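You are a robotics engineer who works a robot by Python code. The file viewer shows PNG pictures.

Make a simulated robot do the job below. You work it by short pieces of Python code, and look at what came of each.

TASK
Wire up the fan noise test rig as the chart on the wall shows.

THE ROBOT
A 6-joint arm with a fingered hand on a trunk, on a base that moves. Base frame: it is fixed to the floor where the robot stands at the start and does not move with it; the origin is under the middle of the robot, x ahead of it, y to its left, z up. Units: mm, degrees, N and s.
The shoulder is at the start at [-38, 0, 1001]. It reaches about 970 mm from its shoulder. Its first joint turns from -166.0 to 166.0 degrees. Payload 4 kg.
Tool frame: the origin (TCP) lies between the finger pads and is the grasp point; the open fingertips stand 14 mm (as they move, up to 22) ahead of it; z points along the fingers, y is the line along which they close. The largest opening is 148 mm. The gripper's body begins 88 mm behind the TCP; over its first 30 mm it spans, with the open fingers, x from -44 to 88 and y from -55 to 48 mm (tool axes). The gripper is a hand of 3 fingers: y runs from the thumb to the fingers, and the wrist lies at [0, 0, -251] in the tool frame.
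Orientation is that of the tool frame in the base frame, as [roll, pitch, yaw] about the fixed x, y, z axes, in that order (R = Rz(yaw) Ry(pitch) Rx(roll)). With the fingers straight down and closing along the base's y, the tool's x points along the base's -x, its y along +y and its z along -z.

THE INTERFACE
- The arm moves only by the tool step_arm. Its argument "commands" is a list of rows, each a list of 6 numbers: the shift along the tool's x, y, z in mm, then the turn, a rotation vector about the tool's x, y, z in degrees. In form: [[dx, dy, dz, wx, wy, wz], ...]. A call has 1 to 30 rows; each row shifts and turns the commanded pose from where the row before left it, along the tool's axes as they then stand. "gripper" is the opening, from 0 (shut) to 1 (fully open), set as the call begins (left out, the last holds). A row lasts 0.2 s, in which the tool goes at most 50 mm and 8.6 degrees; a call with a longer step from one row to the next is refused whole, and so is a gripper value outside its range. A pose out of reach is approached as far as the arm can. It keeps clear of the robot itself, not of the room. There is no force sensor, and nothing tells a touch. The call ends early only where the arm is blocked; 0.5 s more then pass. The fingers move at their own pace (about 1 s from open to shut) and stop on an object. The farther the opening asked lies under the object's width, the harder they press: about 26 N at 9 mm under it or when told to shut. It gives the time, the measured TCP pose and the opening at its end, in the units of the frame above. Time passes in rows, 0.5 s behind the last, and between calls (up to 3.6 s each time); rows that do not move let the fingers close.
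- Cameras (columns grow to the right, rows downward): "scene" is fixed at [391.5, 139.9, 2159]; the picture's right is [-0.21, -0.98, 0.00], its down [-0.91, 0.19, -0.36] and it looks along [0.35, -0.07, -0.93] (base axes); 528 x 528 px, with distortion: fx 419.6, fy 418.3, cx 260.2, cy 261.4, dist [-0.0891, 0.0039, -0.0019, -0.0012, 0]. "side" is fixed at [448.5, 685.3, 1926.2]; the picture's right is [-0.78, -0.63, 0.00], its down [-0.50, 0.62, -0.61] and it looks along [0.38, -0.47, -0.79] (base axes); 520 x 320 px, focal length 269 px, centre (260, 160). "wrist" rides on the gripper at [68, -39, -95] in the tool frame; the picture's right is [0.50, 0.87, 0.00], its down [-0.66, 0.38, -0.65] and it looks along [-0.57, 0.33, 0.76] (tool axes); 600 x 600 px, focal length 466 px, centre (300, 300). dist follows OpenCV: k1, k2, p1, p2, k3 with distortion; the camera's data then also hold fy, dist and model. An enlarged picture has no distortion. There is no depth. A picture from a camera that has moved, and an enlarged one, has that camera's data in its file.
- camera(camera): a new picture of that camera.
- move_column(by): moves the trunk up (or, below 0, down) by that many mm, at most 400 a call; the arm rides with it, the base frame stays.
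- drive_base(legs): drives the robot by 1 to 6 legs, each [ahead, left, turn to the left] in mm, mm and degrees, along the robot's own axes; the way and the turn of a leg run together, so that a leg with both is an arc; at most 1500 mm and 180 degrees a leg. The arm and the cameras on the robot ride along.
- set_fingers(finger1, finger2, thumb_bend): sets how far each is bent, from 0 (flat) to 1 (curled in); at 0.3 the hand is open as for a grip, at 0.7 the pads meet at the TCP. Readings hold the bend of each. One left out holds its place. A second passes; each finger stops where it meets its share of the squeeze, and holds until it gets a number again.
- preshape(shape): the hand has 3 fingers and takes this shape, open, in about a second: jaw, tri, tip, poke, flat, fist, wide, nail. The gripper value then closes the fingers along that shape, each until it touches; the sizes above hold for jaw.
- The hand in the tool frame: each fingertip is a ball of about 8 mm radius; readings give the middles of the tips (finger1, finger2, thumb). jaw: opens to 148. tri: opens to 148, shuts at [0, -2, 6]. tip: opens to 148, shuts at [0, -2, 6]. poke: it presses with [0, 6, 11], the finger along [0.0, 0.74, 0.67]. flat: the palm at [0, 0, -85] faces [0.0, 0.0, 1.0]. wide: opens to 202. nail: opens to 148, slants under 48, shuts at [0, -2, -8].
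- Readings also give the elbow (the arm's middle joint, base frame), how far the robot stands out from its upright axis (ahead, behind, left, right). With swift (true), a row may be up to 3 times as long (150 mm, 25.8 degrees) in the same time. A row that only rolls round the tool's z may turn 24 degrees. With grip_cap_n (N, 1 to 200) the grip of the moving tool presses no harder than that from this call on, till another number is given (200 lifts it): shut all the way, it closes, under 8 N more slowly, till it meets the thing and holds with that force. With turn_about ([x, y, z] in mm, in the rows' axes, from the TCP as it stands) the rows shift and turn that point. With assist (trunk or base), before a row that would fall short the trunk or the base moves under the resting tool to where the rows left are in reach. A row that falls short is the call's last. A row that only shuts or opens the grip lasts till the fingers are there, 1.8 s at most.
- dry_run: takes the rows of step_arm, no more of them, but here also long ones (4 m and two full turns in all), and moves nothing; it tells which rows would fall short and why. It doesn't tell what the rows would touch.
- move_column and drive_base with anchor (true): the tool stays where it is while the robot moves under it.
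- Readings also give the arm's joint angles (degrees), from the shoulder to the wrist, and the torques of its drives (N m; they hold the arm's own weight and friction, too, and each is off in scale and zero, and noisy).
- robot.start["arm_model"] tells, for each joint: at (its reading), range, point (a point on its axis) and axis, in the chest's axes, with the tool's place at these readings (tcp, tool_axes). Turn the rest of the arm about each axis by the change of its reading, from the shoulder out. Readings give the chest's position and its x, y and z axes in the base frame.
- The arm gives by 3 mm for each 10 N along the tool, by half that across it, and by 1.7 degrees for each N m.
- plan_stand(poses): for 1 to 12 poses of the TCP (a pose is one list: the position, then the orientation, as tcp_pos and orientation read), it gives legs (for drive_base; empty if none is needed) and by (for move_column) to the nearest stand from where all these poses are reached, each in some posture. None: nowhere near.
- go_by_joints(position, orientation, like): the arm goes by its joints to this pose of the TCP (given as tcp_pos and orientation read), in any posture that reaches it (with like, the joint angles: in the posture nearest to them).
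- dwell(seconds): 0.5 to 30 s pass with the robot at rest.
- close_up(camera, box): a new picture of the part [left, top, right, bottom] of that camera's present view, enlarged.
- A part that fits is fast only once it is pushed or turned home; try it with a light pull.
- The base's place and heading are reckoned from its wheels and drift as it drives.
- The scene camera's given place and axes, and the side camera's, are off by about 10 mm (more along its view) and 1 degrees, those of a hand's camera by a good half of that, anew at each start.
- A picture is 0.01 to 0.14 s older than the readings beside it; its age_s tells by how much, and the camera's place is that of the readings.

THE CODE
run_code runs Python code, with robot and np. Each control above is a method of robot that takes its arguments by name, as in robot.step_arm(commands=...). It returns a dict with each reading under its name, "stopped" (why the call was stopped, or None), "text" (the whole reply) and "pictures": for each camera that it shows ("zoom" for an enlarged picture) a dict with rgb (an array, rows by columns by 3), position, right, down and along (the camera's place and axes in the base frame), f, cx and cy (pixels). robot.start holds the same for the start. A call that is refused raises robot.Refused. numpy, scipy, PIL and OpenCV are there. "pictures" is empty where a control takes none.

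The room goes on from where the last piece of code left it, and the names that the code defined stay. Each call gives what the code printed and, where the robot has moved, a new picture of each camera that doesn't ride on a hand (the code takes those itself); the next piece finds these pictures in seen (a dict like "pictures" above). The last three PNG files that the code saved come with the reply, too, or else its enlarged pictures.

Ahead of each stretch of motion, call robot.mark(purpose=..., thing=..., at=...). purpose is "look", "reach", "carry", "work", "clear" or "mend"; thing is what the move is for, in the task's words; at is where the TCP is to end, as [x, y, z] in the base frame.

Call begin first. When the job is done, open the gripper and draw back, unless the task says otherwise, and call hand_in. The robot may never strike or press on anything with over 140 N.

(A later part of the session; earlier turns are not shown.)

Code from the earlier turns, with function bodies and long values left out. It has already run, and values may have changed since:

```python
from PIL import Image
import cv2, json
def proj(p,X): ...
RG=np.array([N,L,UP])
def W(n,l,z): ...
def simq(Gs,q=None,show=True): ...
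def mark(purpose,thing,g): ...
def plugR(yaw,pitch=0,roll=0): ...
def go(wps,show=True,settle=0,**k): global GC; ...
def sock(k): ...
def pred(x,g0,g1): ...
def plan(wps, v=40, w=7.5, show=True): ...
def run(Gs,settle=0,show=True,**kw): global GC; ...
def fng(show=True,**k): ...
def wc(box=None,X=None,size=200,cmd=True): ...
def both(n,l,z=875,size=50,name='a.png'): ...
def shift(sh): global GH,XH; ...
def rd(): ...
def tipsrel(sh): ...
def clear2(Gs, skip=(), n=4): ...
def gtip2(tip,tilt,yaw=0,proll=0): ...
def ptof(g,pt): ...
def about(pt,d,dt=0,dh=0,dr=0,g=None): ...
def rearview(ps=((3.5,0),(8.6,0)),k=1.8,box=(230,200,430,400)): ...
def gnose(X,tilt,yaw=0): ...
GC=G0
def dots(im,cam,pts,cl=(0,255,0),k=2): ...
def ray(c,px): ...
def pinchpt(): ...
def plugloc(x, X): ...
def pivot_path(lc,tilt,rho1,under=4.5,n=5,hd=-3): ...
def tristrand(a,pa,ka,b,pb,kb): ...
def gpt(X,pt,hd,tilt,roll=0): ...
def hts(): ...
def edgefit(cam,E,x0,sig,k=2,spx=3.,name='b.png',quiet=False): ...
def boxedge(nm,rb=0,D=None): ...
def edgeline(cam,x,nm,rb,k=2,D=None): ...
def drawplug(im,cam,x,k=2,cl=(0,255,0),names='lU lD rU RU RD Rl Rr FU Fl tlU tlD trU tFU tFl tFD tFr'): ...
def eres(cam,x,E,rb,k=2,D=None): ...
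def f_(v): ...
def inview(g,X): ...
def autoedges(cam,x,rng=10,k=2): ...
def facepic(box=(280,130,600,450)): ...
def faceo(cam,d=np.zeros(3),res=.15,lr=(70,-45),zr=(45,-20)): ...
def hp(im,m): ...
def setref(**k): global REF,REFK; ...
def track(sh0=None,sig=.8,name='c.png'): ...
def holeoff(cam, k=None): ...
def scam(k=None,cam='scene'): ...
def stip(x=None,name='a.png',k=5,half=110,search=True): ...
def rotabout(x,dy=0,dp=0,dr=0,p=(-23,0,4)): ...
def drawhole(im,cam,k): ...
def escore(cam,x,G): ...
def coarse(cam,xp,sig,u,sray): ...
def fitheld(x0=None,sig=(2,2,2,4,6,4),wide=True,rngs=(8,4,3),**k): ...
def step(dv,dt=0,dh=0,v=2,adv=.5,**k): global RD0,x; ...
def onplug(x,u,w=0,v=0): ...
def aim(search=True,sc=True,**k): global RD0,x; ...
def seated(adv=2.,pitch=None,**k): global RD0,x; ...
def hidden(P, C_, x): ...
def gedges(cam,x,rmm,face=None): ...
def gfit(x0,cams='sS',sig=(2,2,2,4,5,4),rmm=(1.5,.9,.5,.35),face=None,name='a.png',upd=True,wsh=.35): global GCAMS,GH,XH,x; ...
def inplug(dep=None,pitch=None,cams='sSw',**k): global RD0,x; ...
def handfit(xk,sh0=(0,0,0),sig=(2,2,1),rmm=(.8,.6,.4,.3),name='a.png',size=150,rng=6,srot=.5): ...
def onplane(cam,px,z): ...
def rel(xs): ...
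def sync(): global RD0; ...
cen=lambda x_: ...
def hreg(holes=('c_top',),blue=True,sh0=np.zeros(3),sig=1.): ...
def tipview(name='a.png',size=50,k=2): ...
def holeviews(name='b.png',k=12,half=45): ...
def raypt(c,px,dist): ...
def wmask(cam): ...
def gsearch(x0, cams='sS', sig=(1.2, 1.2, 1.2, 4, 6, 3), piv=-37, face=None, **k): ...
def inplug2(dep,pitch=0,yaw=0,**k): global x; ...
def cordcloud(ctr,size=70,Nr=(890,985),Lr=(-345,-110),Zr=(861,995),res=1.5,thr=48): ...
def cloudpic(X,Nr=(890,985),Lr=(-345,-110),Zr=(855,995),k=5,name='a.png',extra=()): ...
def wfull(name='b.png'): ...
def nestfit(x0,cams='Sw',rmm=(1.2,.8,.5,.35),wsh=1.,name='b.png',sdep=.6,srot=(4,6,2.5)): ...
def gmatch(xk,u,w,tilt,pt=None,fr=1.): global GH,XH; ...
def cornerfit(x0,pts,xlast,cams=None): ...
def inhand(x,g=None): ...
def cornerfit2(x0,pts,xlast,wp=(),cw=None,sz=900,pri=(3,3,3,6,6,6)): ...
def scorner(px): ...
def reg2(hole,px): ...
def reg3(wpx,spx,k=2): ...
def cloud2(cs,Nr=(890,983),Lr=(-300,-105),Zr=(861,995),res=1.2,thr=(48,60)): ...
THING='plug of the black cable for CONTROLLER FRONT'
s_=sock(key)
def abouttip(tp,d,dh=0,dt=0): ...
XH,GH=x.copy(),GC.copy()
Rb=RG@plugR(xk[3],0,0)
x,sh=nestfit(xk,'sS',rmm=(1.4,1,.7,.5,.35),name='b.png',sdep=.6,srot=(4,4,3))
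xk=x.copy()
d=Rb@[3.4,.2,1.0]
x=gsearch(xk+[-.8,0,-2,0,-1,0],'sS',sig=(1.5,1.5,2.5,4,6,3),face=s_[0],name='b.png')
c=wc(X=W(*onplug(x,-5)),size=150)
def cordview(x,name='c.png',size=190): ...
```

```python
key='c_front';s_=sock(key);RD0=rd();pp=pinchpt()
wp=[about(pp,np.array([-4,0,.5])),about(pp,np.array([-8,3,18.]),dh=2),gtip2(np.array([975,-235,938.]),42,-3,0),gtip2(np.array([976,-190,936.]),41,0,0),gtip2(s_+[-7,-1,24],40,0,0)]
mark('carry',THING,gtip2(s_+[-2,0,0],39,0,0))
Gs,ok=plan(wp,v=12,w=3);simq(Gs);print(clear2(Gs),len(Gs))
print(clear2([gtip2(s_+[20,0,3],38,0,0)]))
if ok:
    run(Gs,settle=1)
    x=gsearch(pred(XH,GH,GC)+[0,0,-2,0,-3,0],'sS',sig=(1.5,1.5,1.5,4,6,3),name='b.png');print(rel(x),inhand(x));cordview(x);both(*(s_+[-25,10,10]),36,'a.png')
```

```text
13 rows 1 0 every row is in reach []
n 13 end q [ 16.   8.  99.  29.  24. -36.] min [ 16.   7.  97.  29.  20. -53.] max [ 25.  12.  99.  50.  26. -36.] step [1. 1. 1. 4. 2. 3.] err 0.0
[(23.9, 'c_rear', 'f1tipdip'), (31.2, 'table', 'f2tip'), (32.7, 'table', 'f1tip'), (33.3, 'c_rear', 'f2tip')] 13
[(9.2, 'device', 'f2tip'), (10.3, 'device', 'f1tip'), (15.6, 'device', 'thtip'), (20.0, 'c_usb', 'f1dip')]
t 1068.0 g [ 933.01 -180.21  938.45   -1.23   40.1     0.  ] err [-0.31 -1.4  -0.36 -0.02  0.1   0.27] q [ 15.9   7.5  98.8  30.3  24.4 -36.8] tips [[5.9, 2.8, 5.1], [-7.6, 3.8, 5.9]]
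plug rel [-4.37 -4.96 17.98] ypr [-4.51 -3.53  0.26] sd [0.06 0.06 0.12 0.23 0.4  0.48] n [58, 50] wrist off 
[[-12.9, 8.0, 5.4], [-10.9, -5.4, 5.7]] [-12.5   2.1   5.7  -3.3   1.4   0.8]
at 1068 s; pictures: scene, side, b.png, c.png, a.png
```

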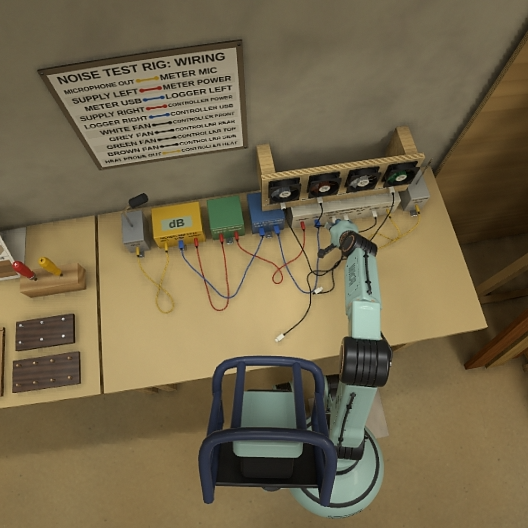

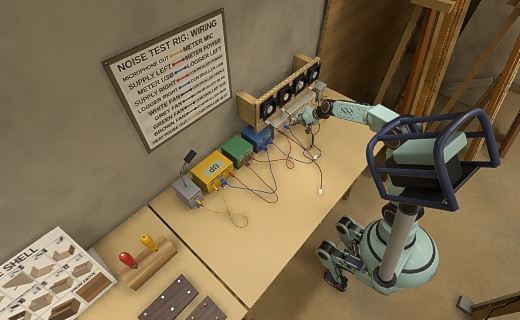

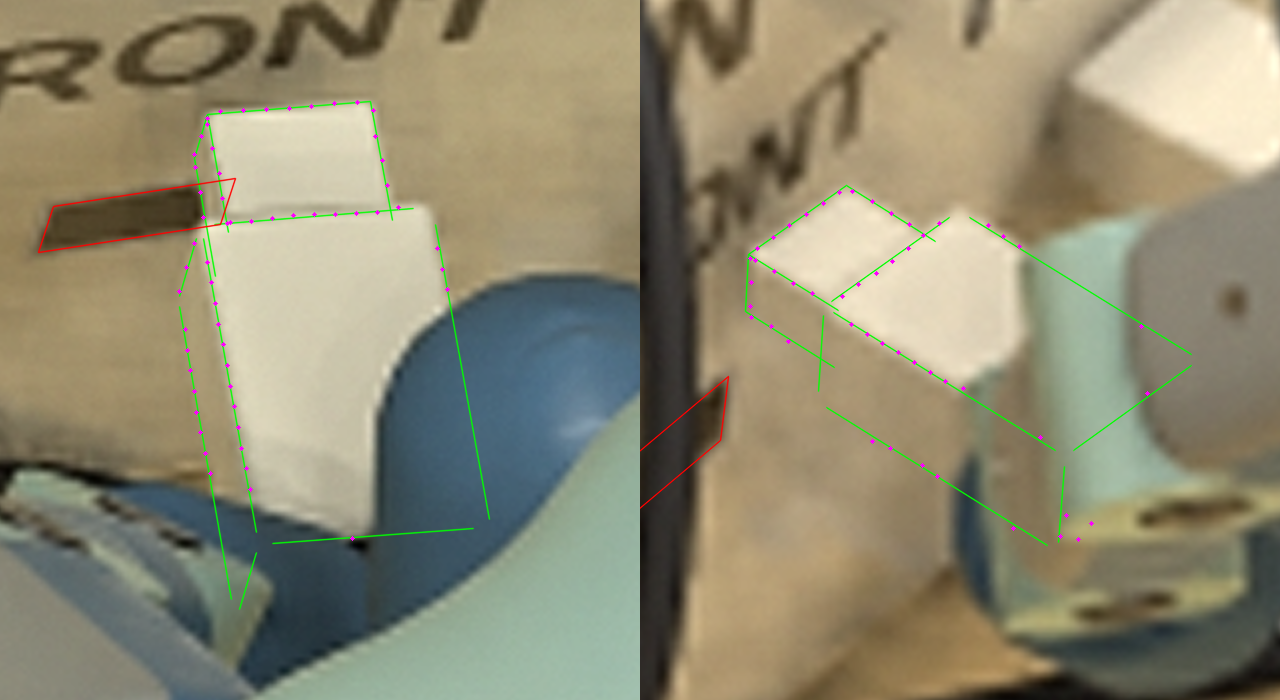

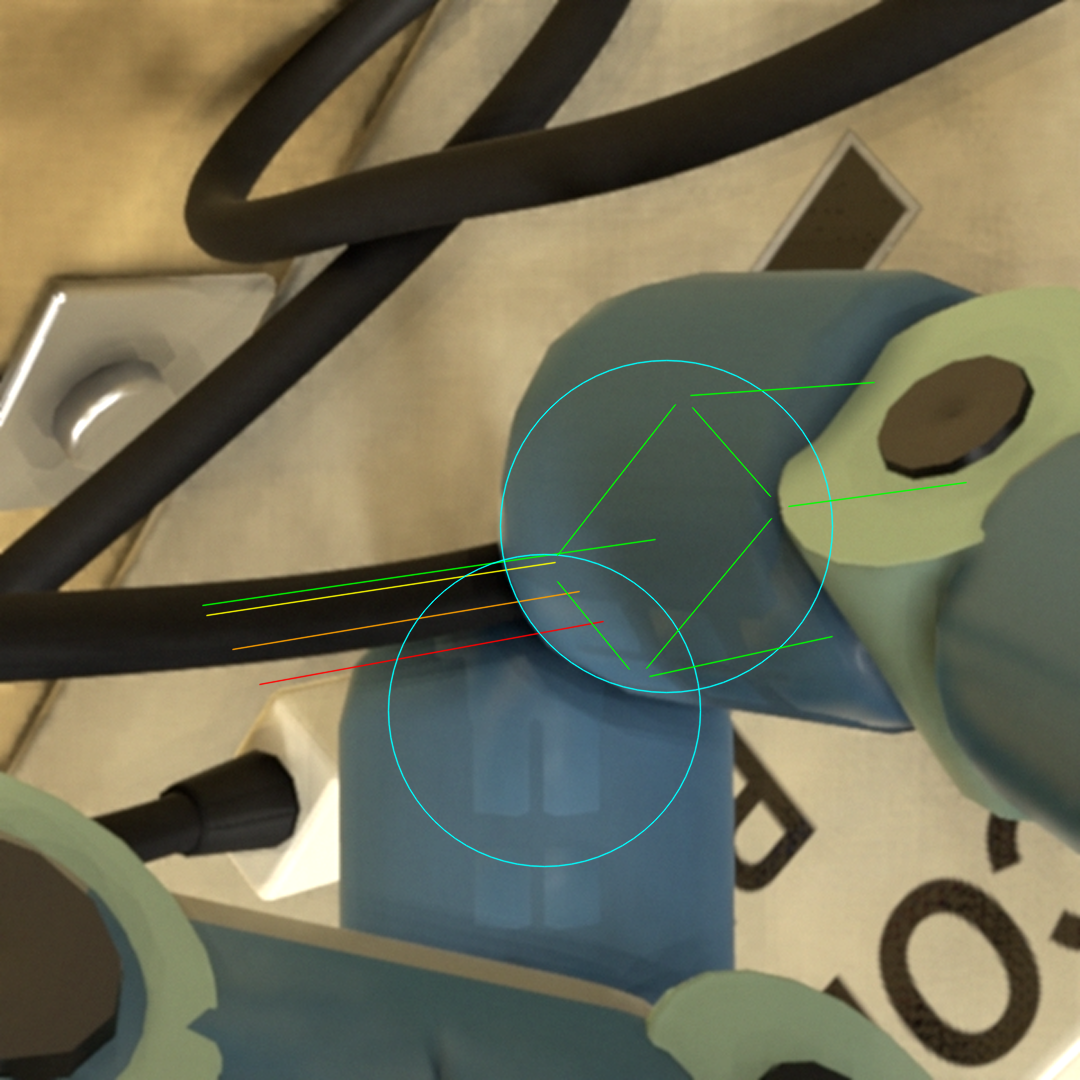

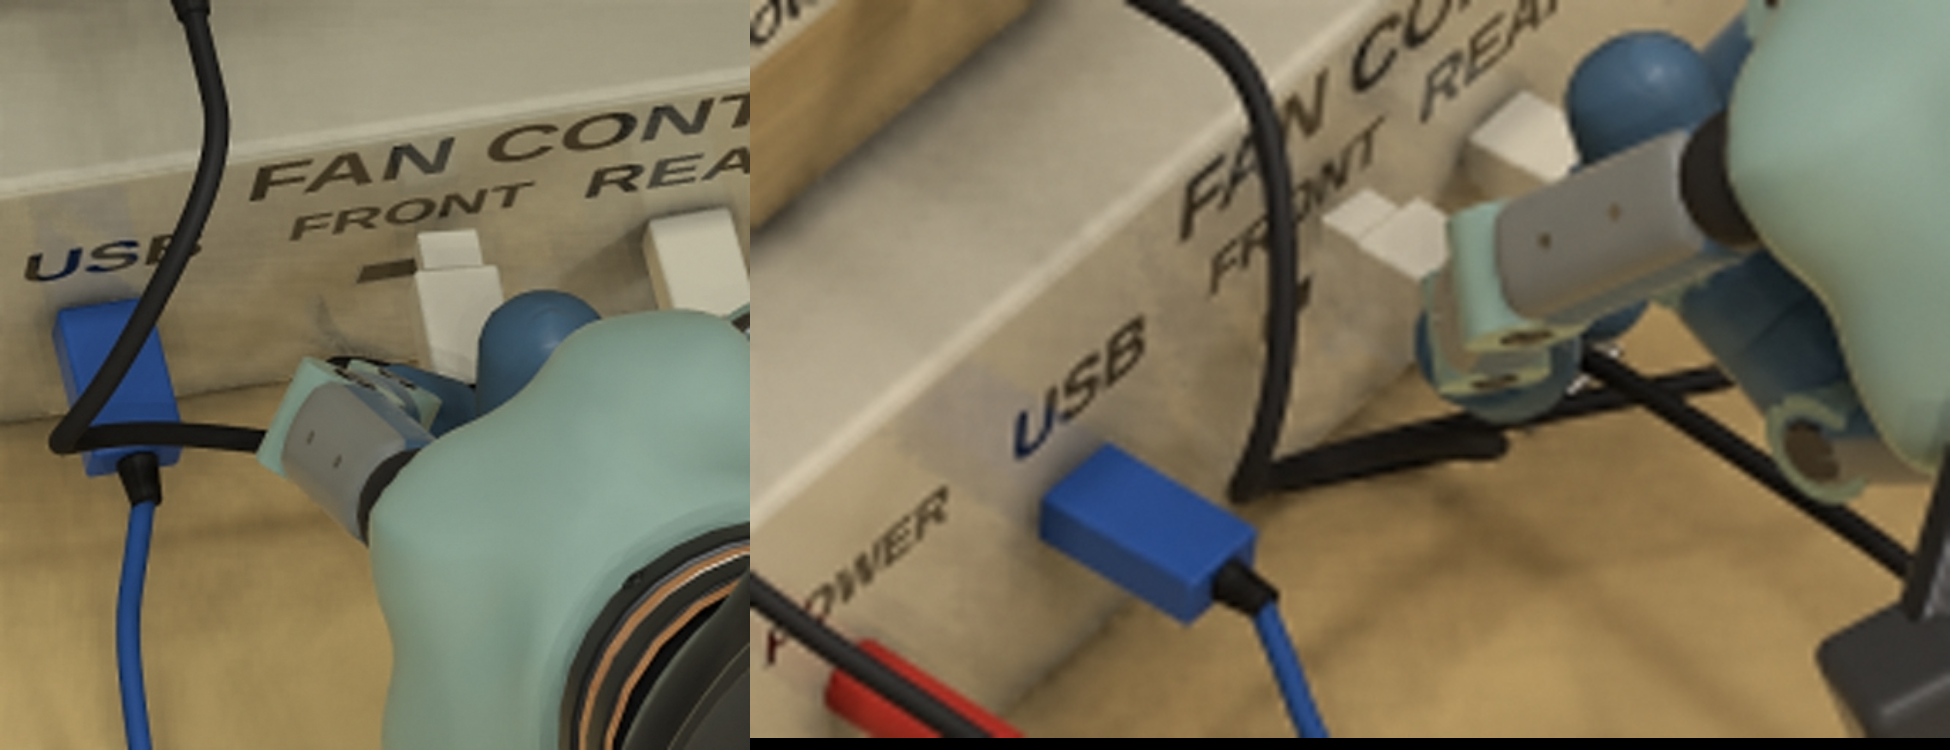

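```python
g1=gtip2(s_+[-4,-1,10],43,-1,0);g2=gtip2(s_+[-3.2,0,.3],43.5,0,0);print(g2,clear2([g2])[:2])
go([g1,g2],cmd=True,v=5,w=2,settle=1)
x=gsearch(pred(XH,GH,GC),'sS',sig=(1.2,1.2,1.2,3,4,3),name='b.png');print(rel(x),inhand(x));holeviews('c.png',k=10,half=55);both(*(s_+[-25,10,10]),36,'a.png')
```

```text
[ 932.98 -177.44  918.19    3.27   43.5    -0.73] [(27.5, 'c_usb', 'f1tipdip'), (32.5, 'c_rear', 'f2tipdip')]
t 1069.8 g [ 931.99 -178.6   918.37    3.17   43.4    -0.6 ] err [-0.99 -1.16  0.17 -0.1  -0.1   0.13] q [ 17.4   8.5 103.   51.3  21.  -62. ] tips [[5.9, 2.8, 5.1], [-7.6, 3.8, 5.9]]
plug rel [-4.07 -0.33  0.89] ypr [-0.12  0.31 -0.29] sd [0.05 0.06 0.11 0.21 0.38 0.44] n [69, 66] wrist off 
[[-12.0, 8.2, 5.1], [-9.9, -5.2, 5.3]] [-11.6   2.4   5.4  -3.4   1.8   0.5]
at 1070 s; pictures: scene, side, b.png, c.png, a.png
```

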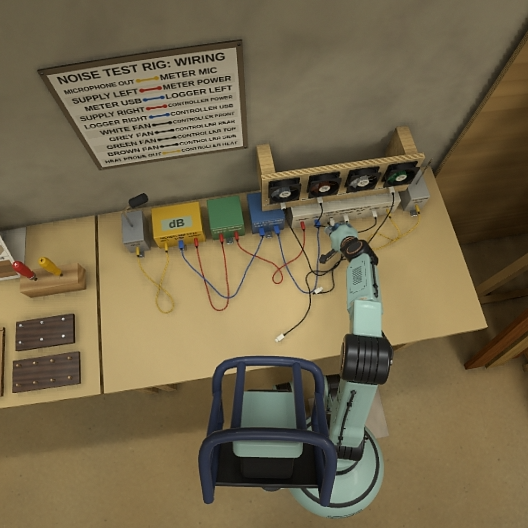

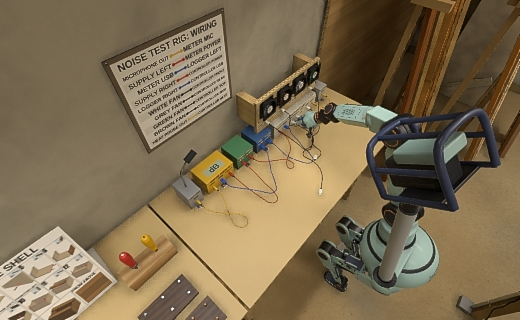

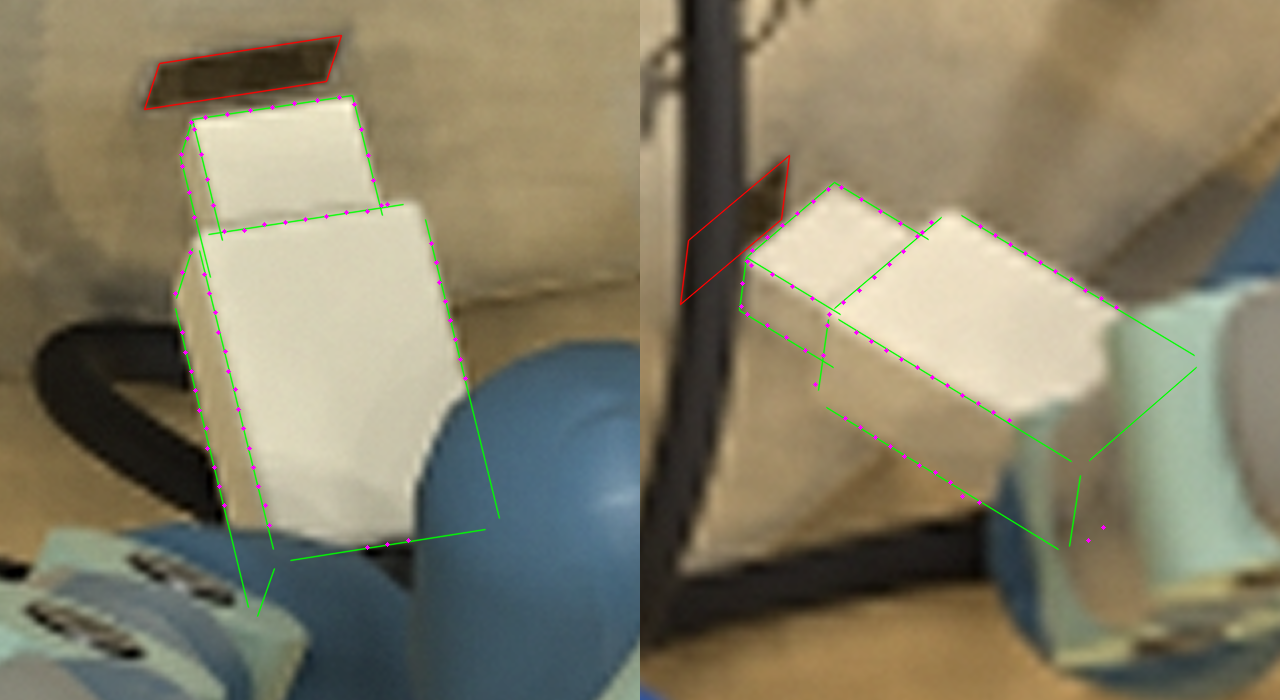

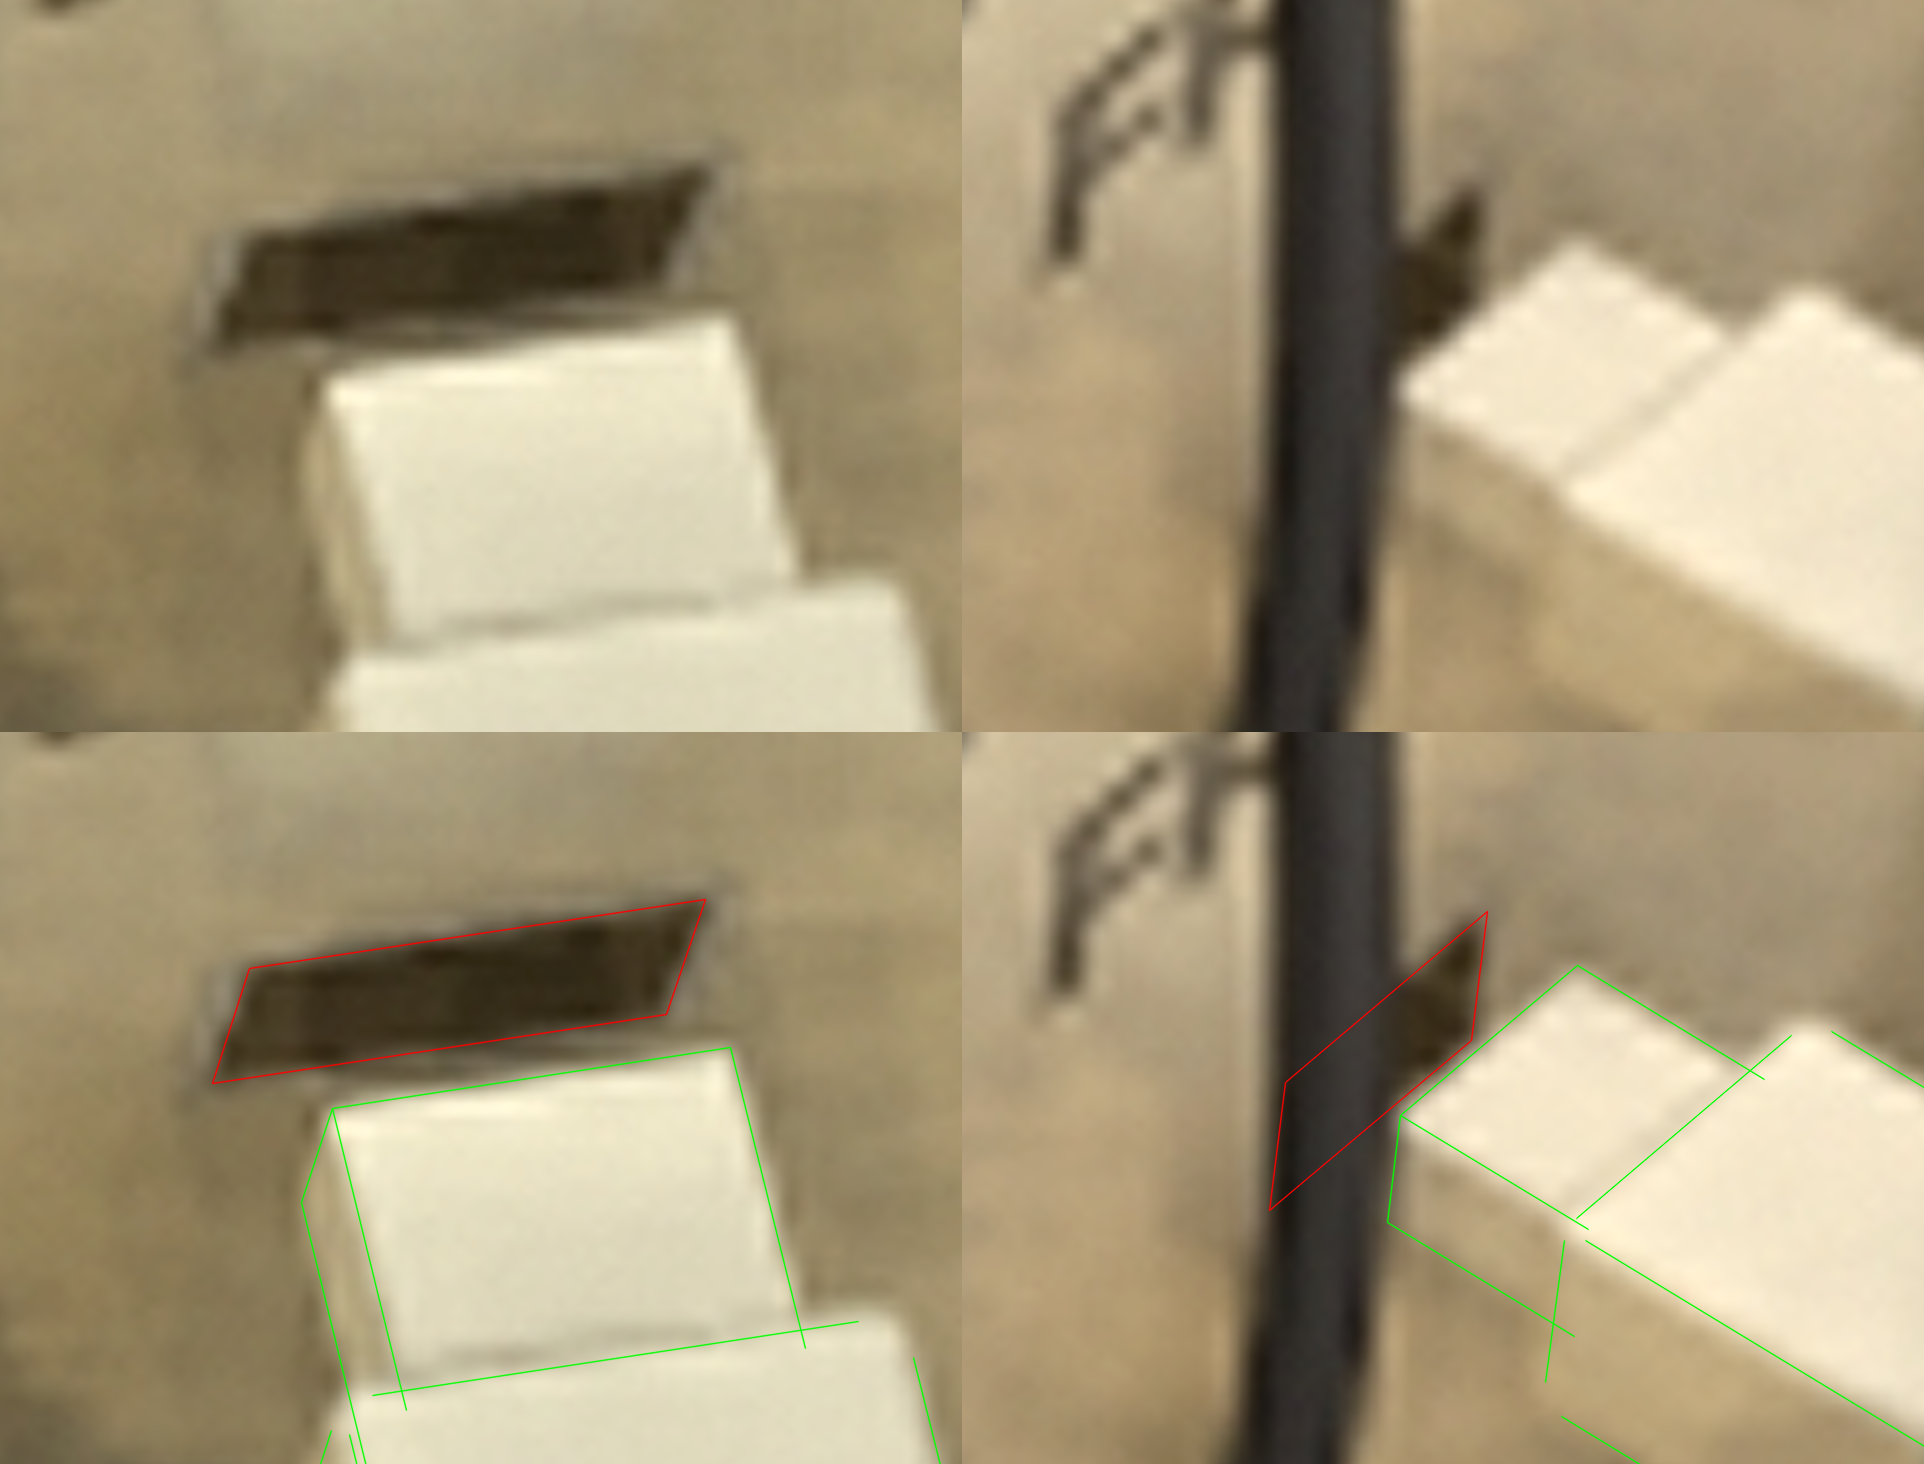

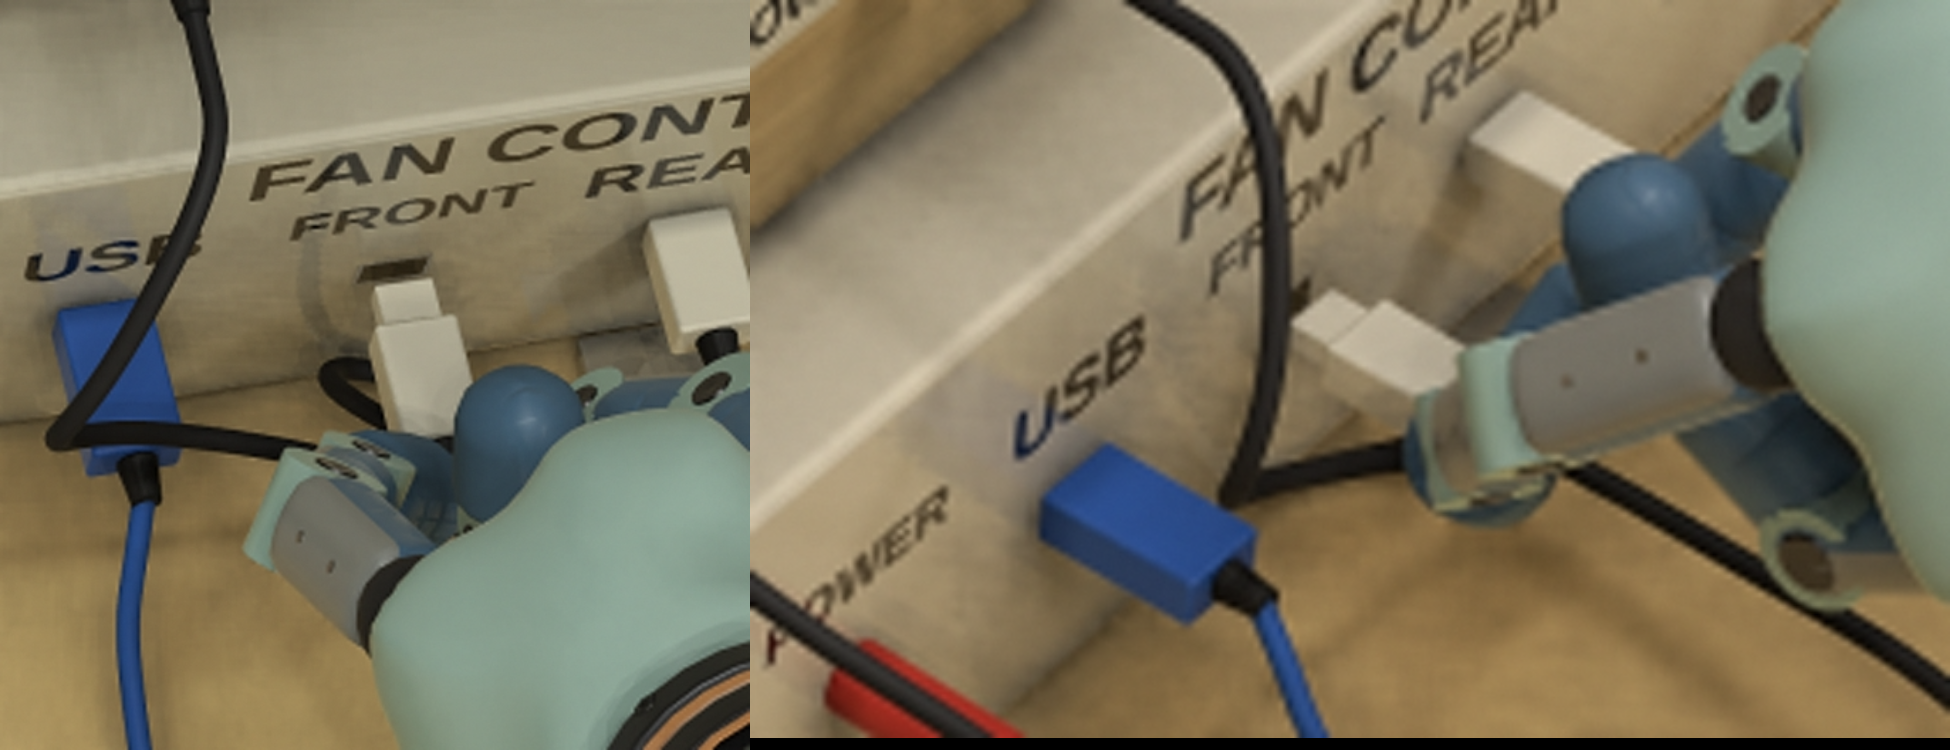

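```python
g1=GC+[3,.33,-.65,0,0,0];run(np.array([GC+[1.5,.25,-.5,0,0,0],g1]),settle=1)
x=gfit(pred(XH,GH,GC),'sS',sig=(1,1,1,2,3,2),rmm=(1,.8,.5,.35),name='b.png');e=x[:3]-s_
if abs(e[1])<.6 and abs(e[2]-.2)<.7:
    c0=np.array([0,-e[1]*.8,-(e[2]-.2)*.8,0,0,0]);G0=GC.copy()
    run(np.array([G0+c0+[.3,0,0,0,0,0],G0+c0+[1.5,0,0,0,0,0],G0+c0+[3,0,.1,0,0,0],G0+c0+[4.6,0,.4,0,0,0],G0+c0+[6.2,0,.7,0,0,0]]))
    x=gfit(np.r_[s_+[1.5,0,0],0,0,0],'sS',sig=(1.5,.5,.5,2,3,1.5),rmm=(1.5,1,.8,.5,.35),face=s_[0],name='a.png');print(rel(x),inhand(x))
holeviews('c.png',k=10,half=55)
```

```text
t 1070.6 g [ 935.13 -179.23  917.97    3.17   43.4    -0.6 ] err [-0.86 -2.12  0.42 -0.1  -0.1   0.13] q [ 17.2   8.9 102.4  50.7  21.  -61.3] tips [[5.9, 2.8, 5.1], [-7.6, 3.8, 5.9]]
plug rel [-1.33  0.68  0.55] ypr [-0.03  0.11 -0.15] sd [0.05 0.06 0.11 0.22 0.39 0.43] n [70, 63] wrist off
at 1071 s; pictures: scene, side, b.png, c.png
```

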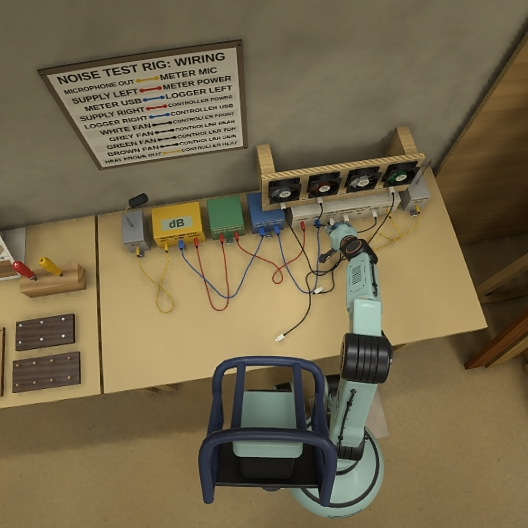

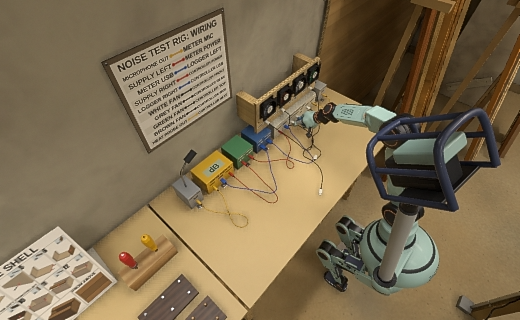

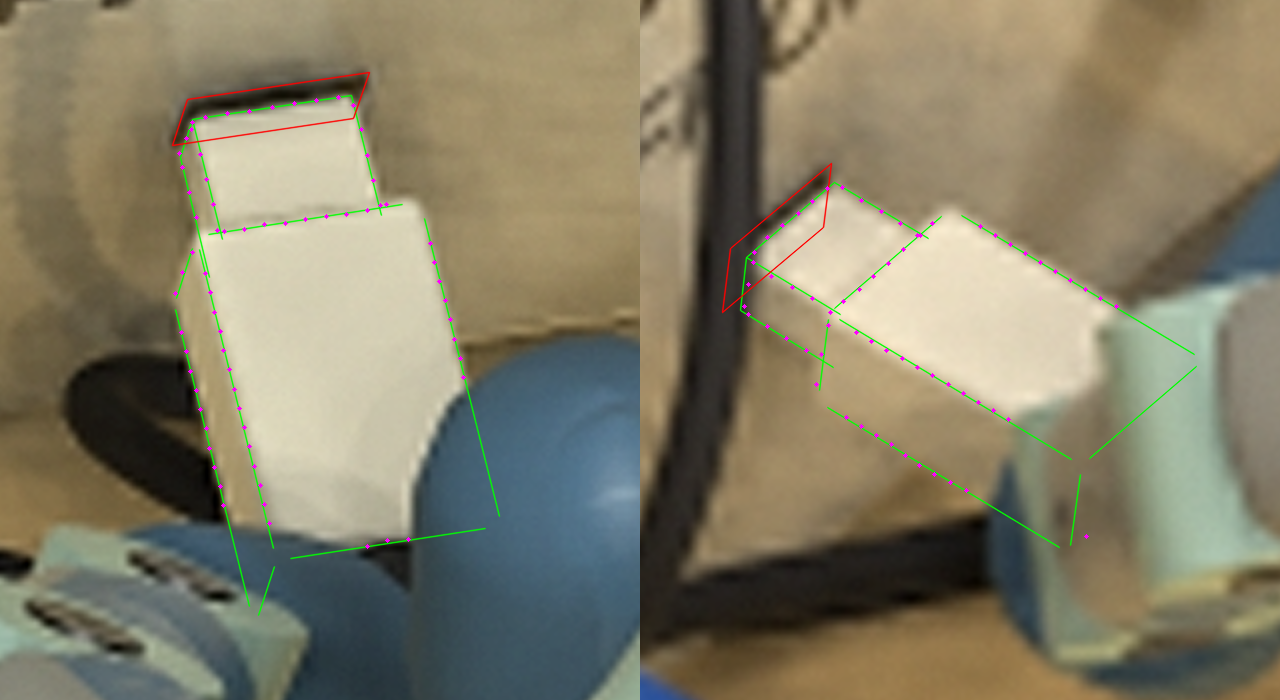

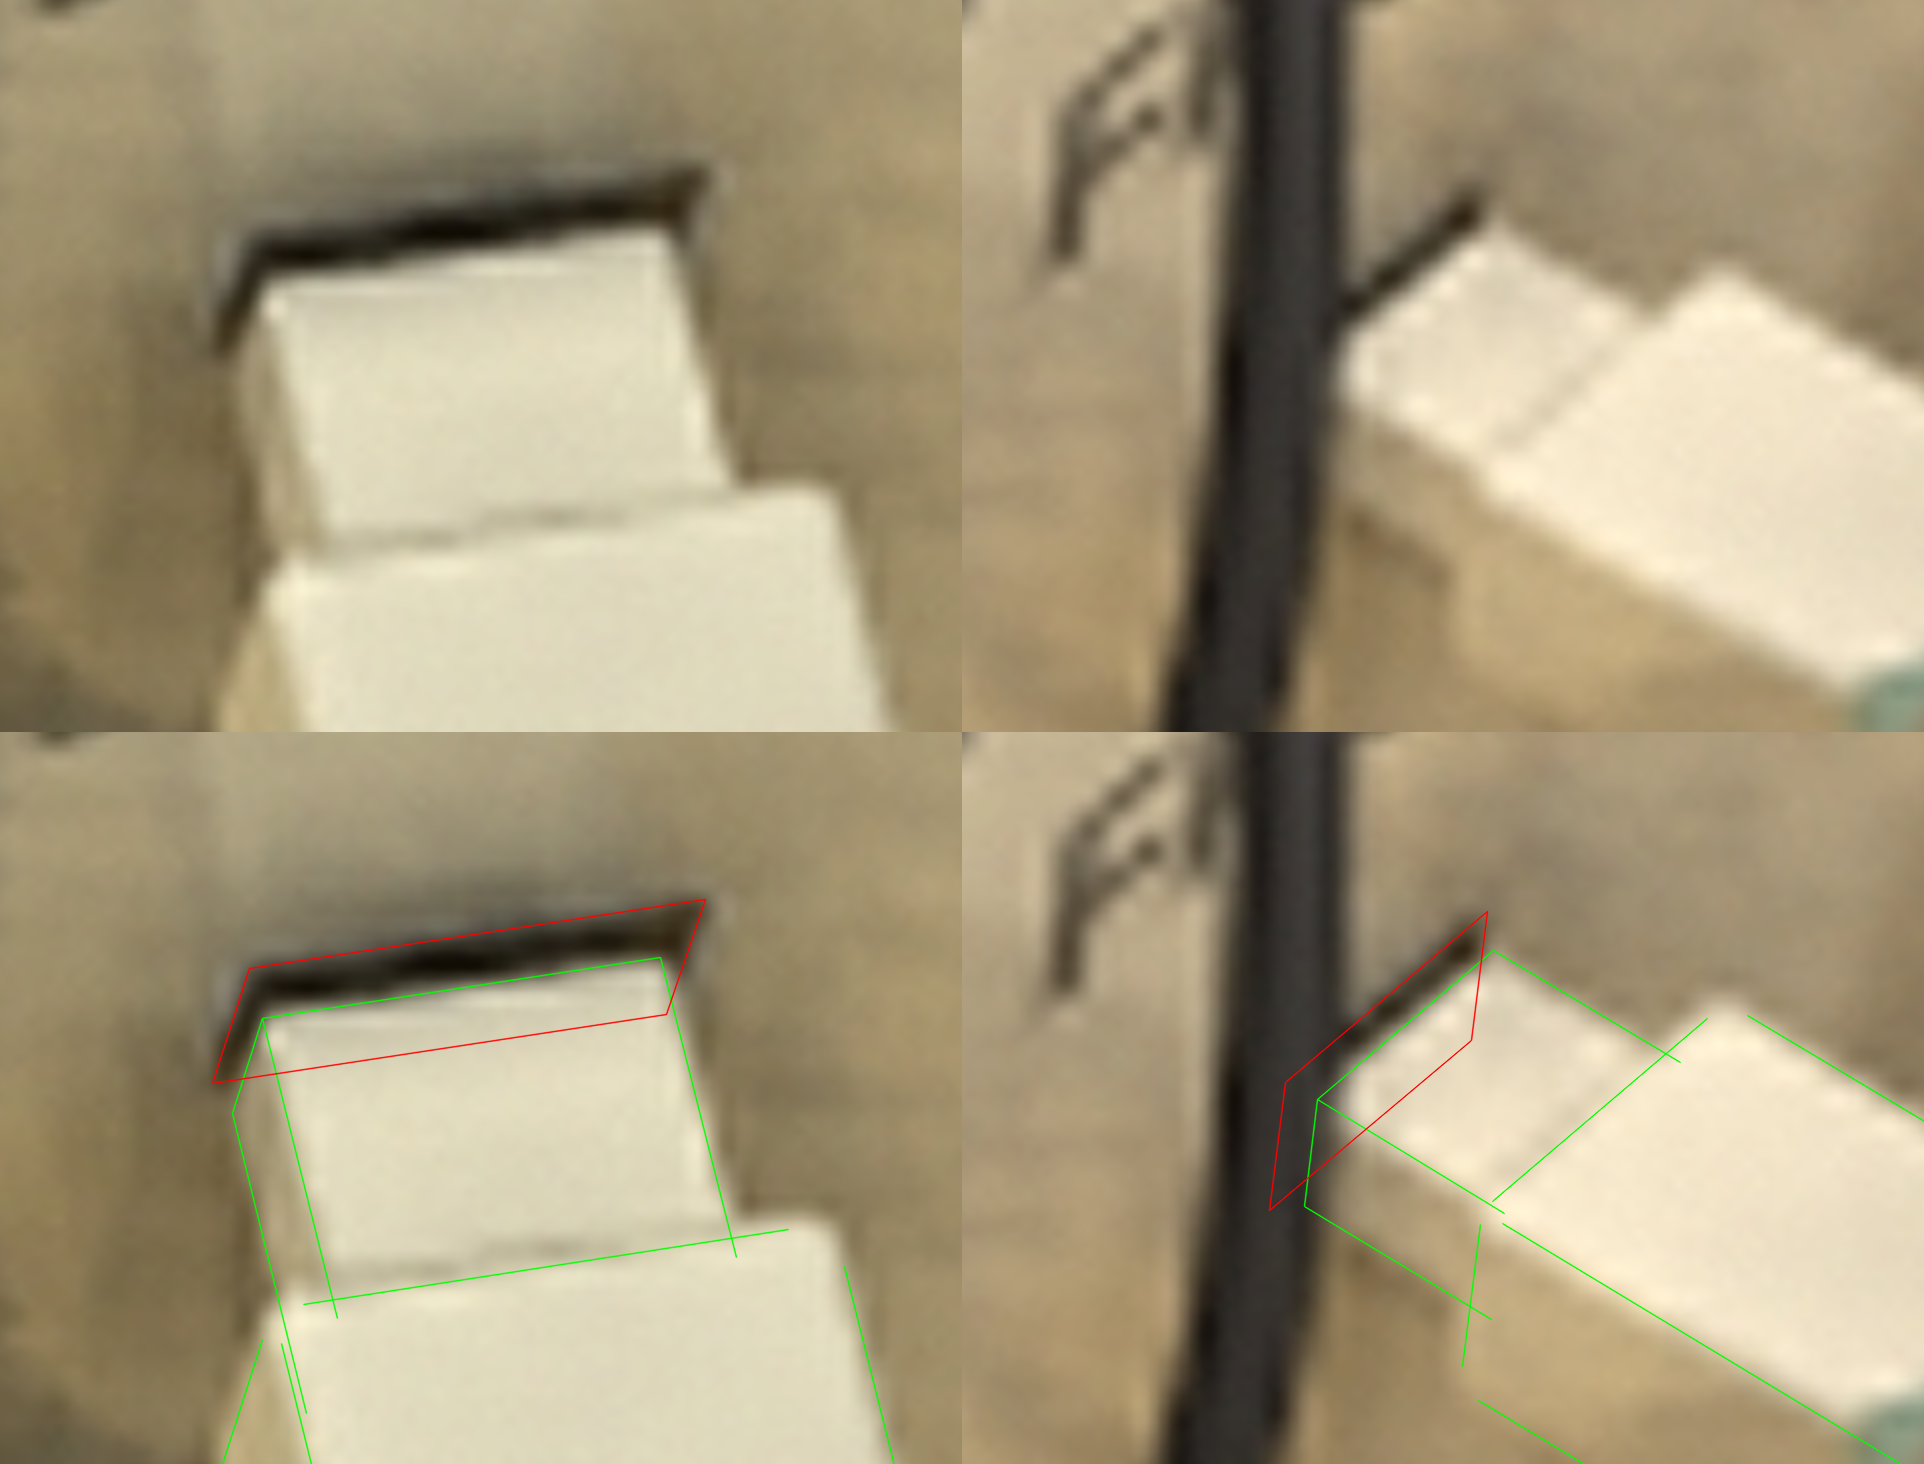

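```python
run(np.array([GC+[.4,-.6,-.3,0,0,0]]),settle=1)
x=gfit(pred(XH,GH,GC),'sS',sig=(1,1,1,2,3,2),rmm=(1,.8,.5,.35),name='b.png');e=x[:3]-s_
if abs(e[1])<.5 and abs(e[2]-.2)<.6:
    c0=np.array([0,-e[1]*.6,-(e[2]-.2)*.6,0,0,0]);G0=GC.copy()
    run(np.array([G0+c0+[1.3,0,0,0,0,0],G0+c0+[2.8,0,.1,0,0,0],G0+c0+[4.4,0,.4,0,0,0],G0+c0+[6,0,.7,0,0,0]]))
    x=gfit(np.r_[s_+[1.5,0,0],0,0,0],'sS',sig=(1.5,.5,.5,2,3,1.5),rmm=(1.5,1,.8,.5,.35),face=s_[0],name='a.png');print(rel(x),inhand(x))
holeviews('c.png',k=10,half=55)
```

```text
t 1071.1 g [ 935.13 -179.23  918.17    3.17   43.4    -0.6 ] err [-1.26 -1.52  0.92 -0.1  -0.1   0.13] q [ 17.2   8.9 102.4  50.7  21.  -61.3] tips [[5.9, 2.8, 5.1], [-7.6, 3.8, 5.9]]
plug rel [-1.13  0.38  0.59] ypr [-0.06 -0.04 -0.15] sd [0.05 0.06 0.11 0.21 0.38 0.43] n [69, 62] wrist off 
t 1072.2 g [ 938.04 -181.18  918.87    3.17   43.4    -0.6 ] err [-4.35 -3.24  1.16 -0.1  -0.1   0.13] q [ 17.2   9.5 101.2  49.6  21.4 -60.1] tips [[6.0, 2.3, 5.4], [-8.1, 3.3, 6.3]]
plug rel [1.83 0.06 0.23] ypr [ 1.68 -0.77 -2.92] sd [0.07 0.09 0.17 0.34 0.69 0.47] n [52, 51] wrist off 
[[-8.5, 8.5, 4.4], [-6.8, -5.6, 3.9]] [-8.1  2.5  4.9 -1.6  0.7 -2.1]
at 1072 s; pictures: scene, side, b.png, a.png, c.png
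```

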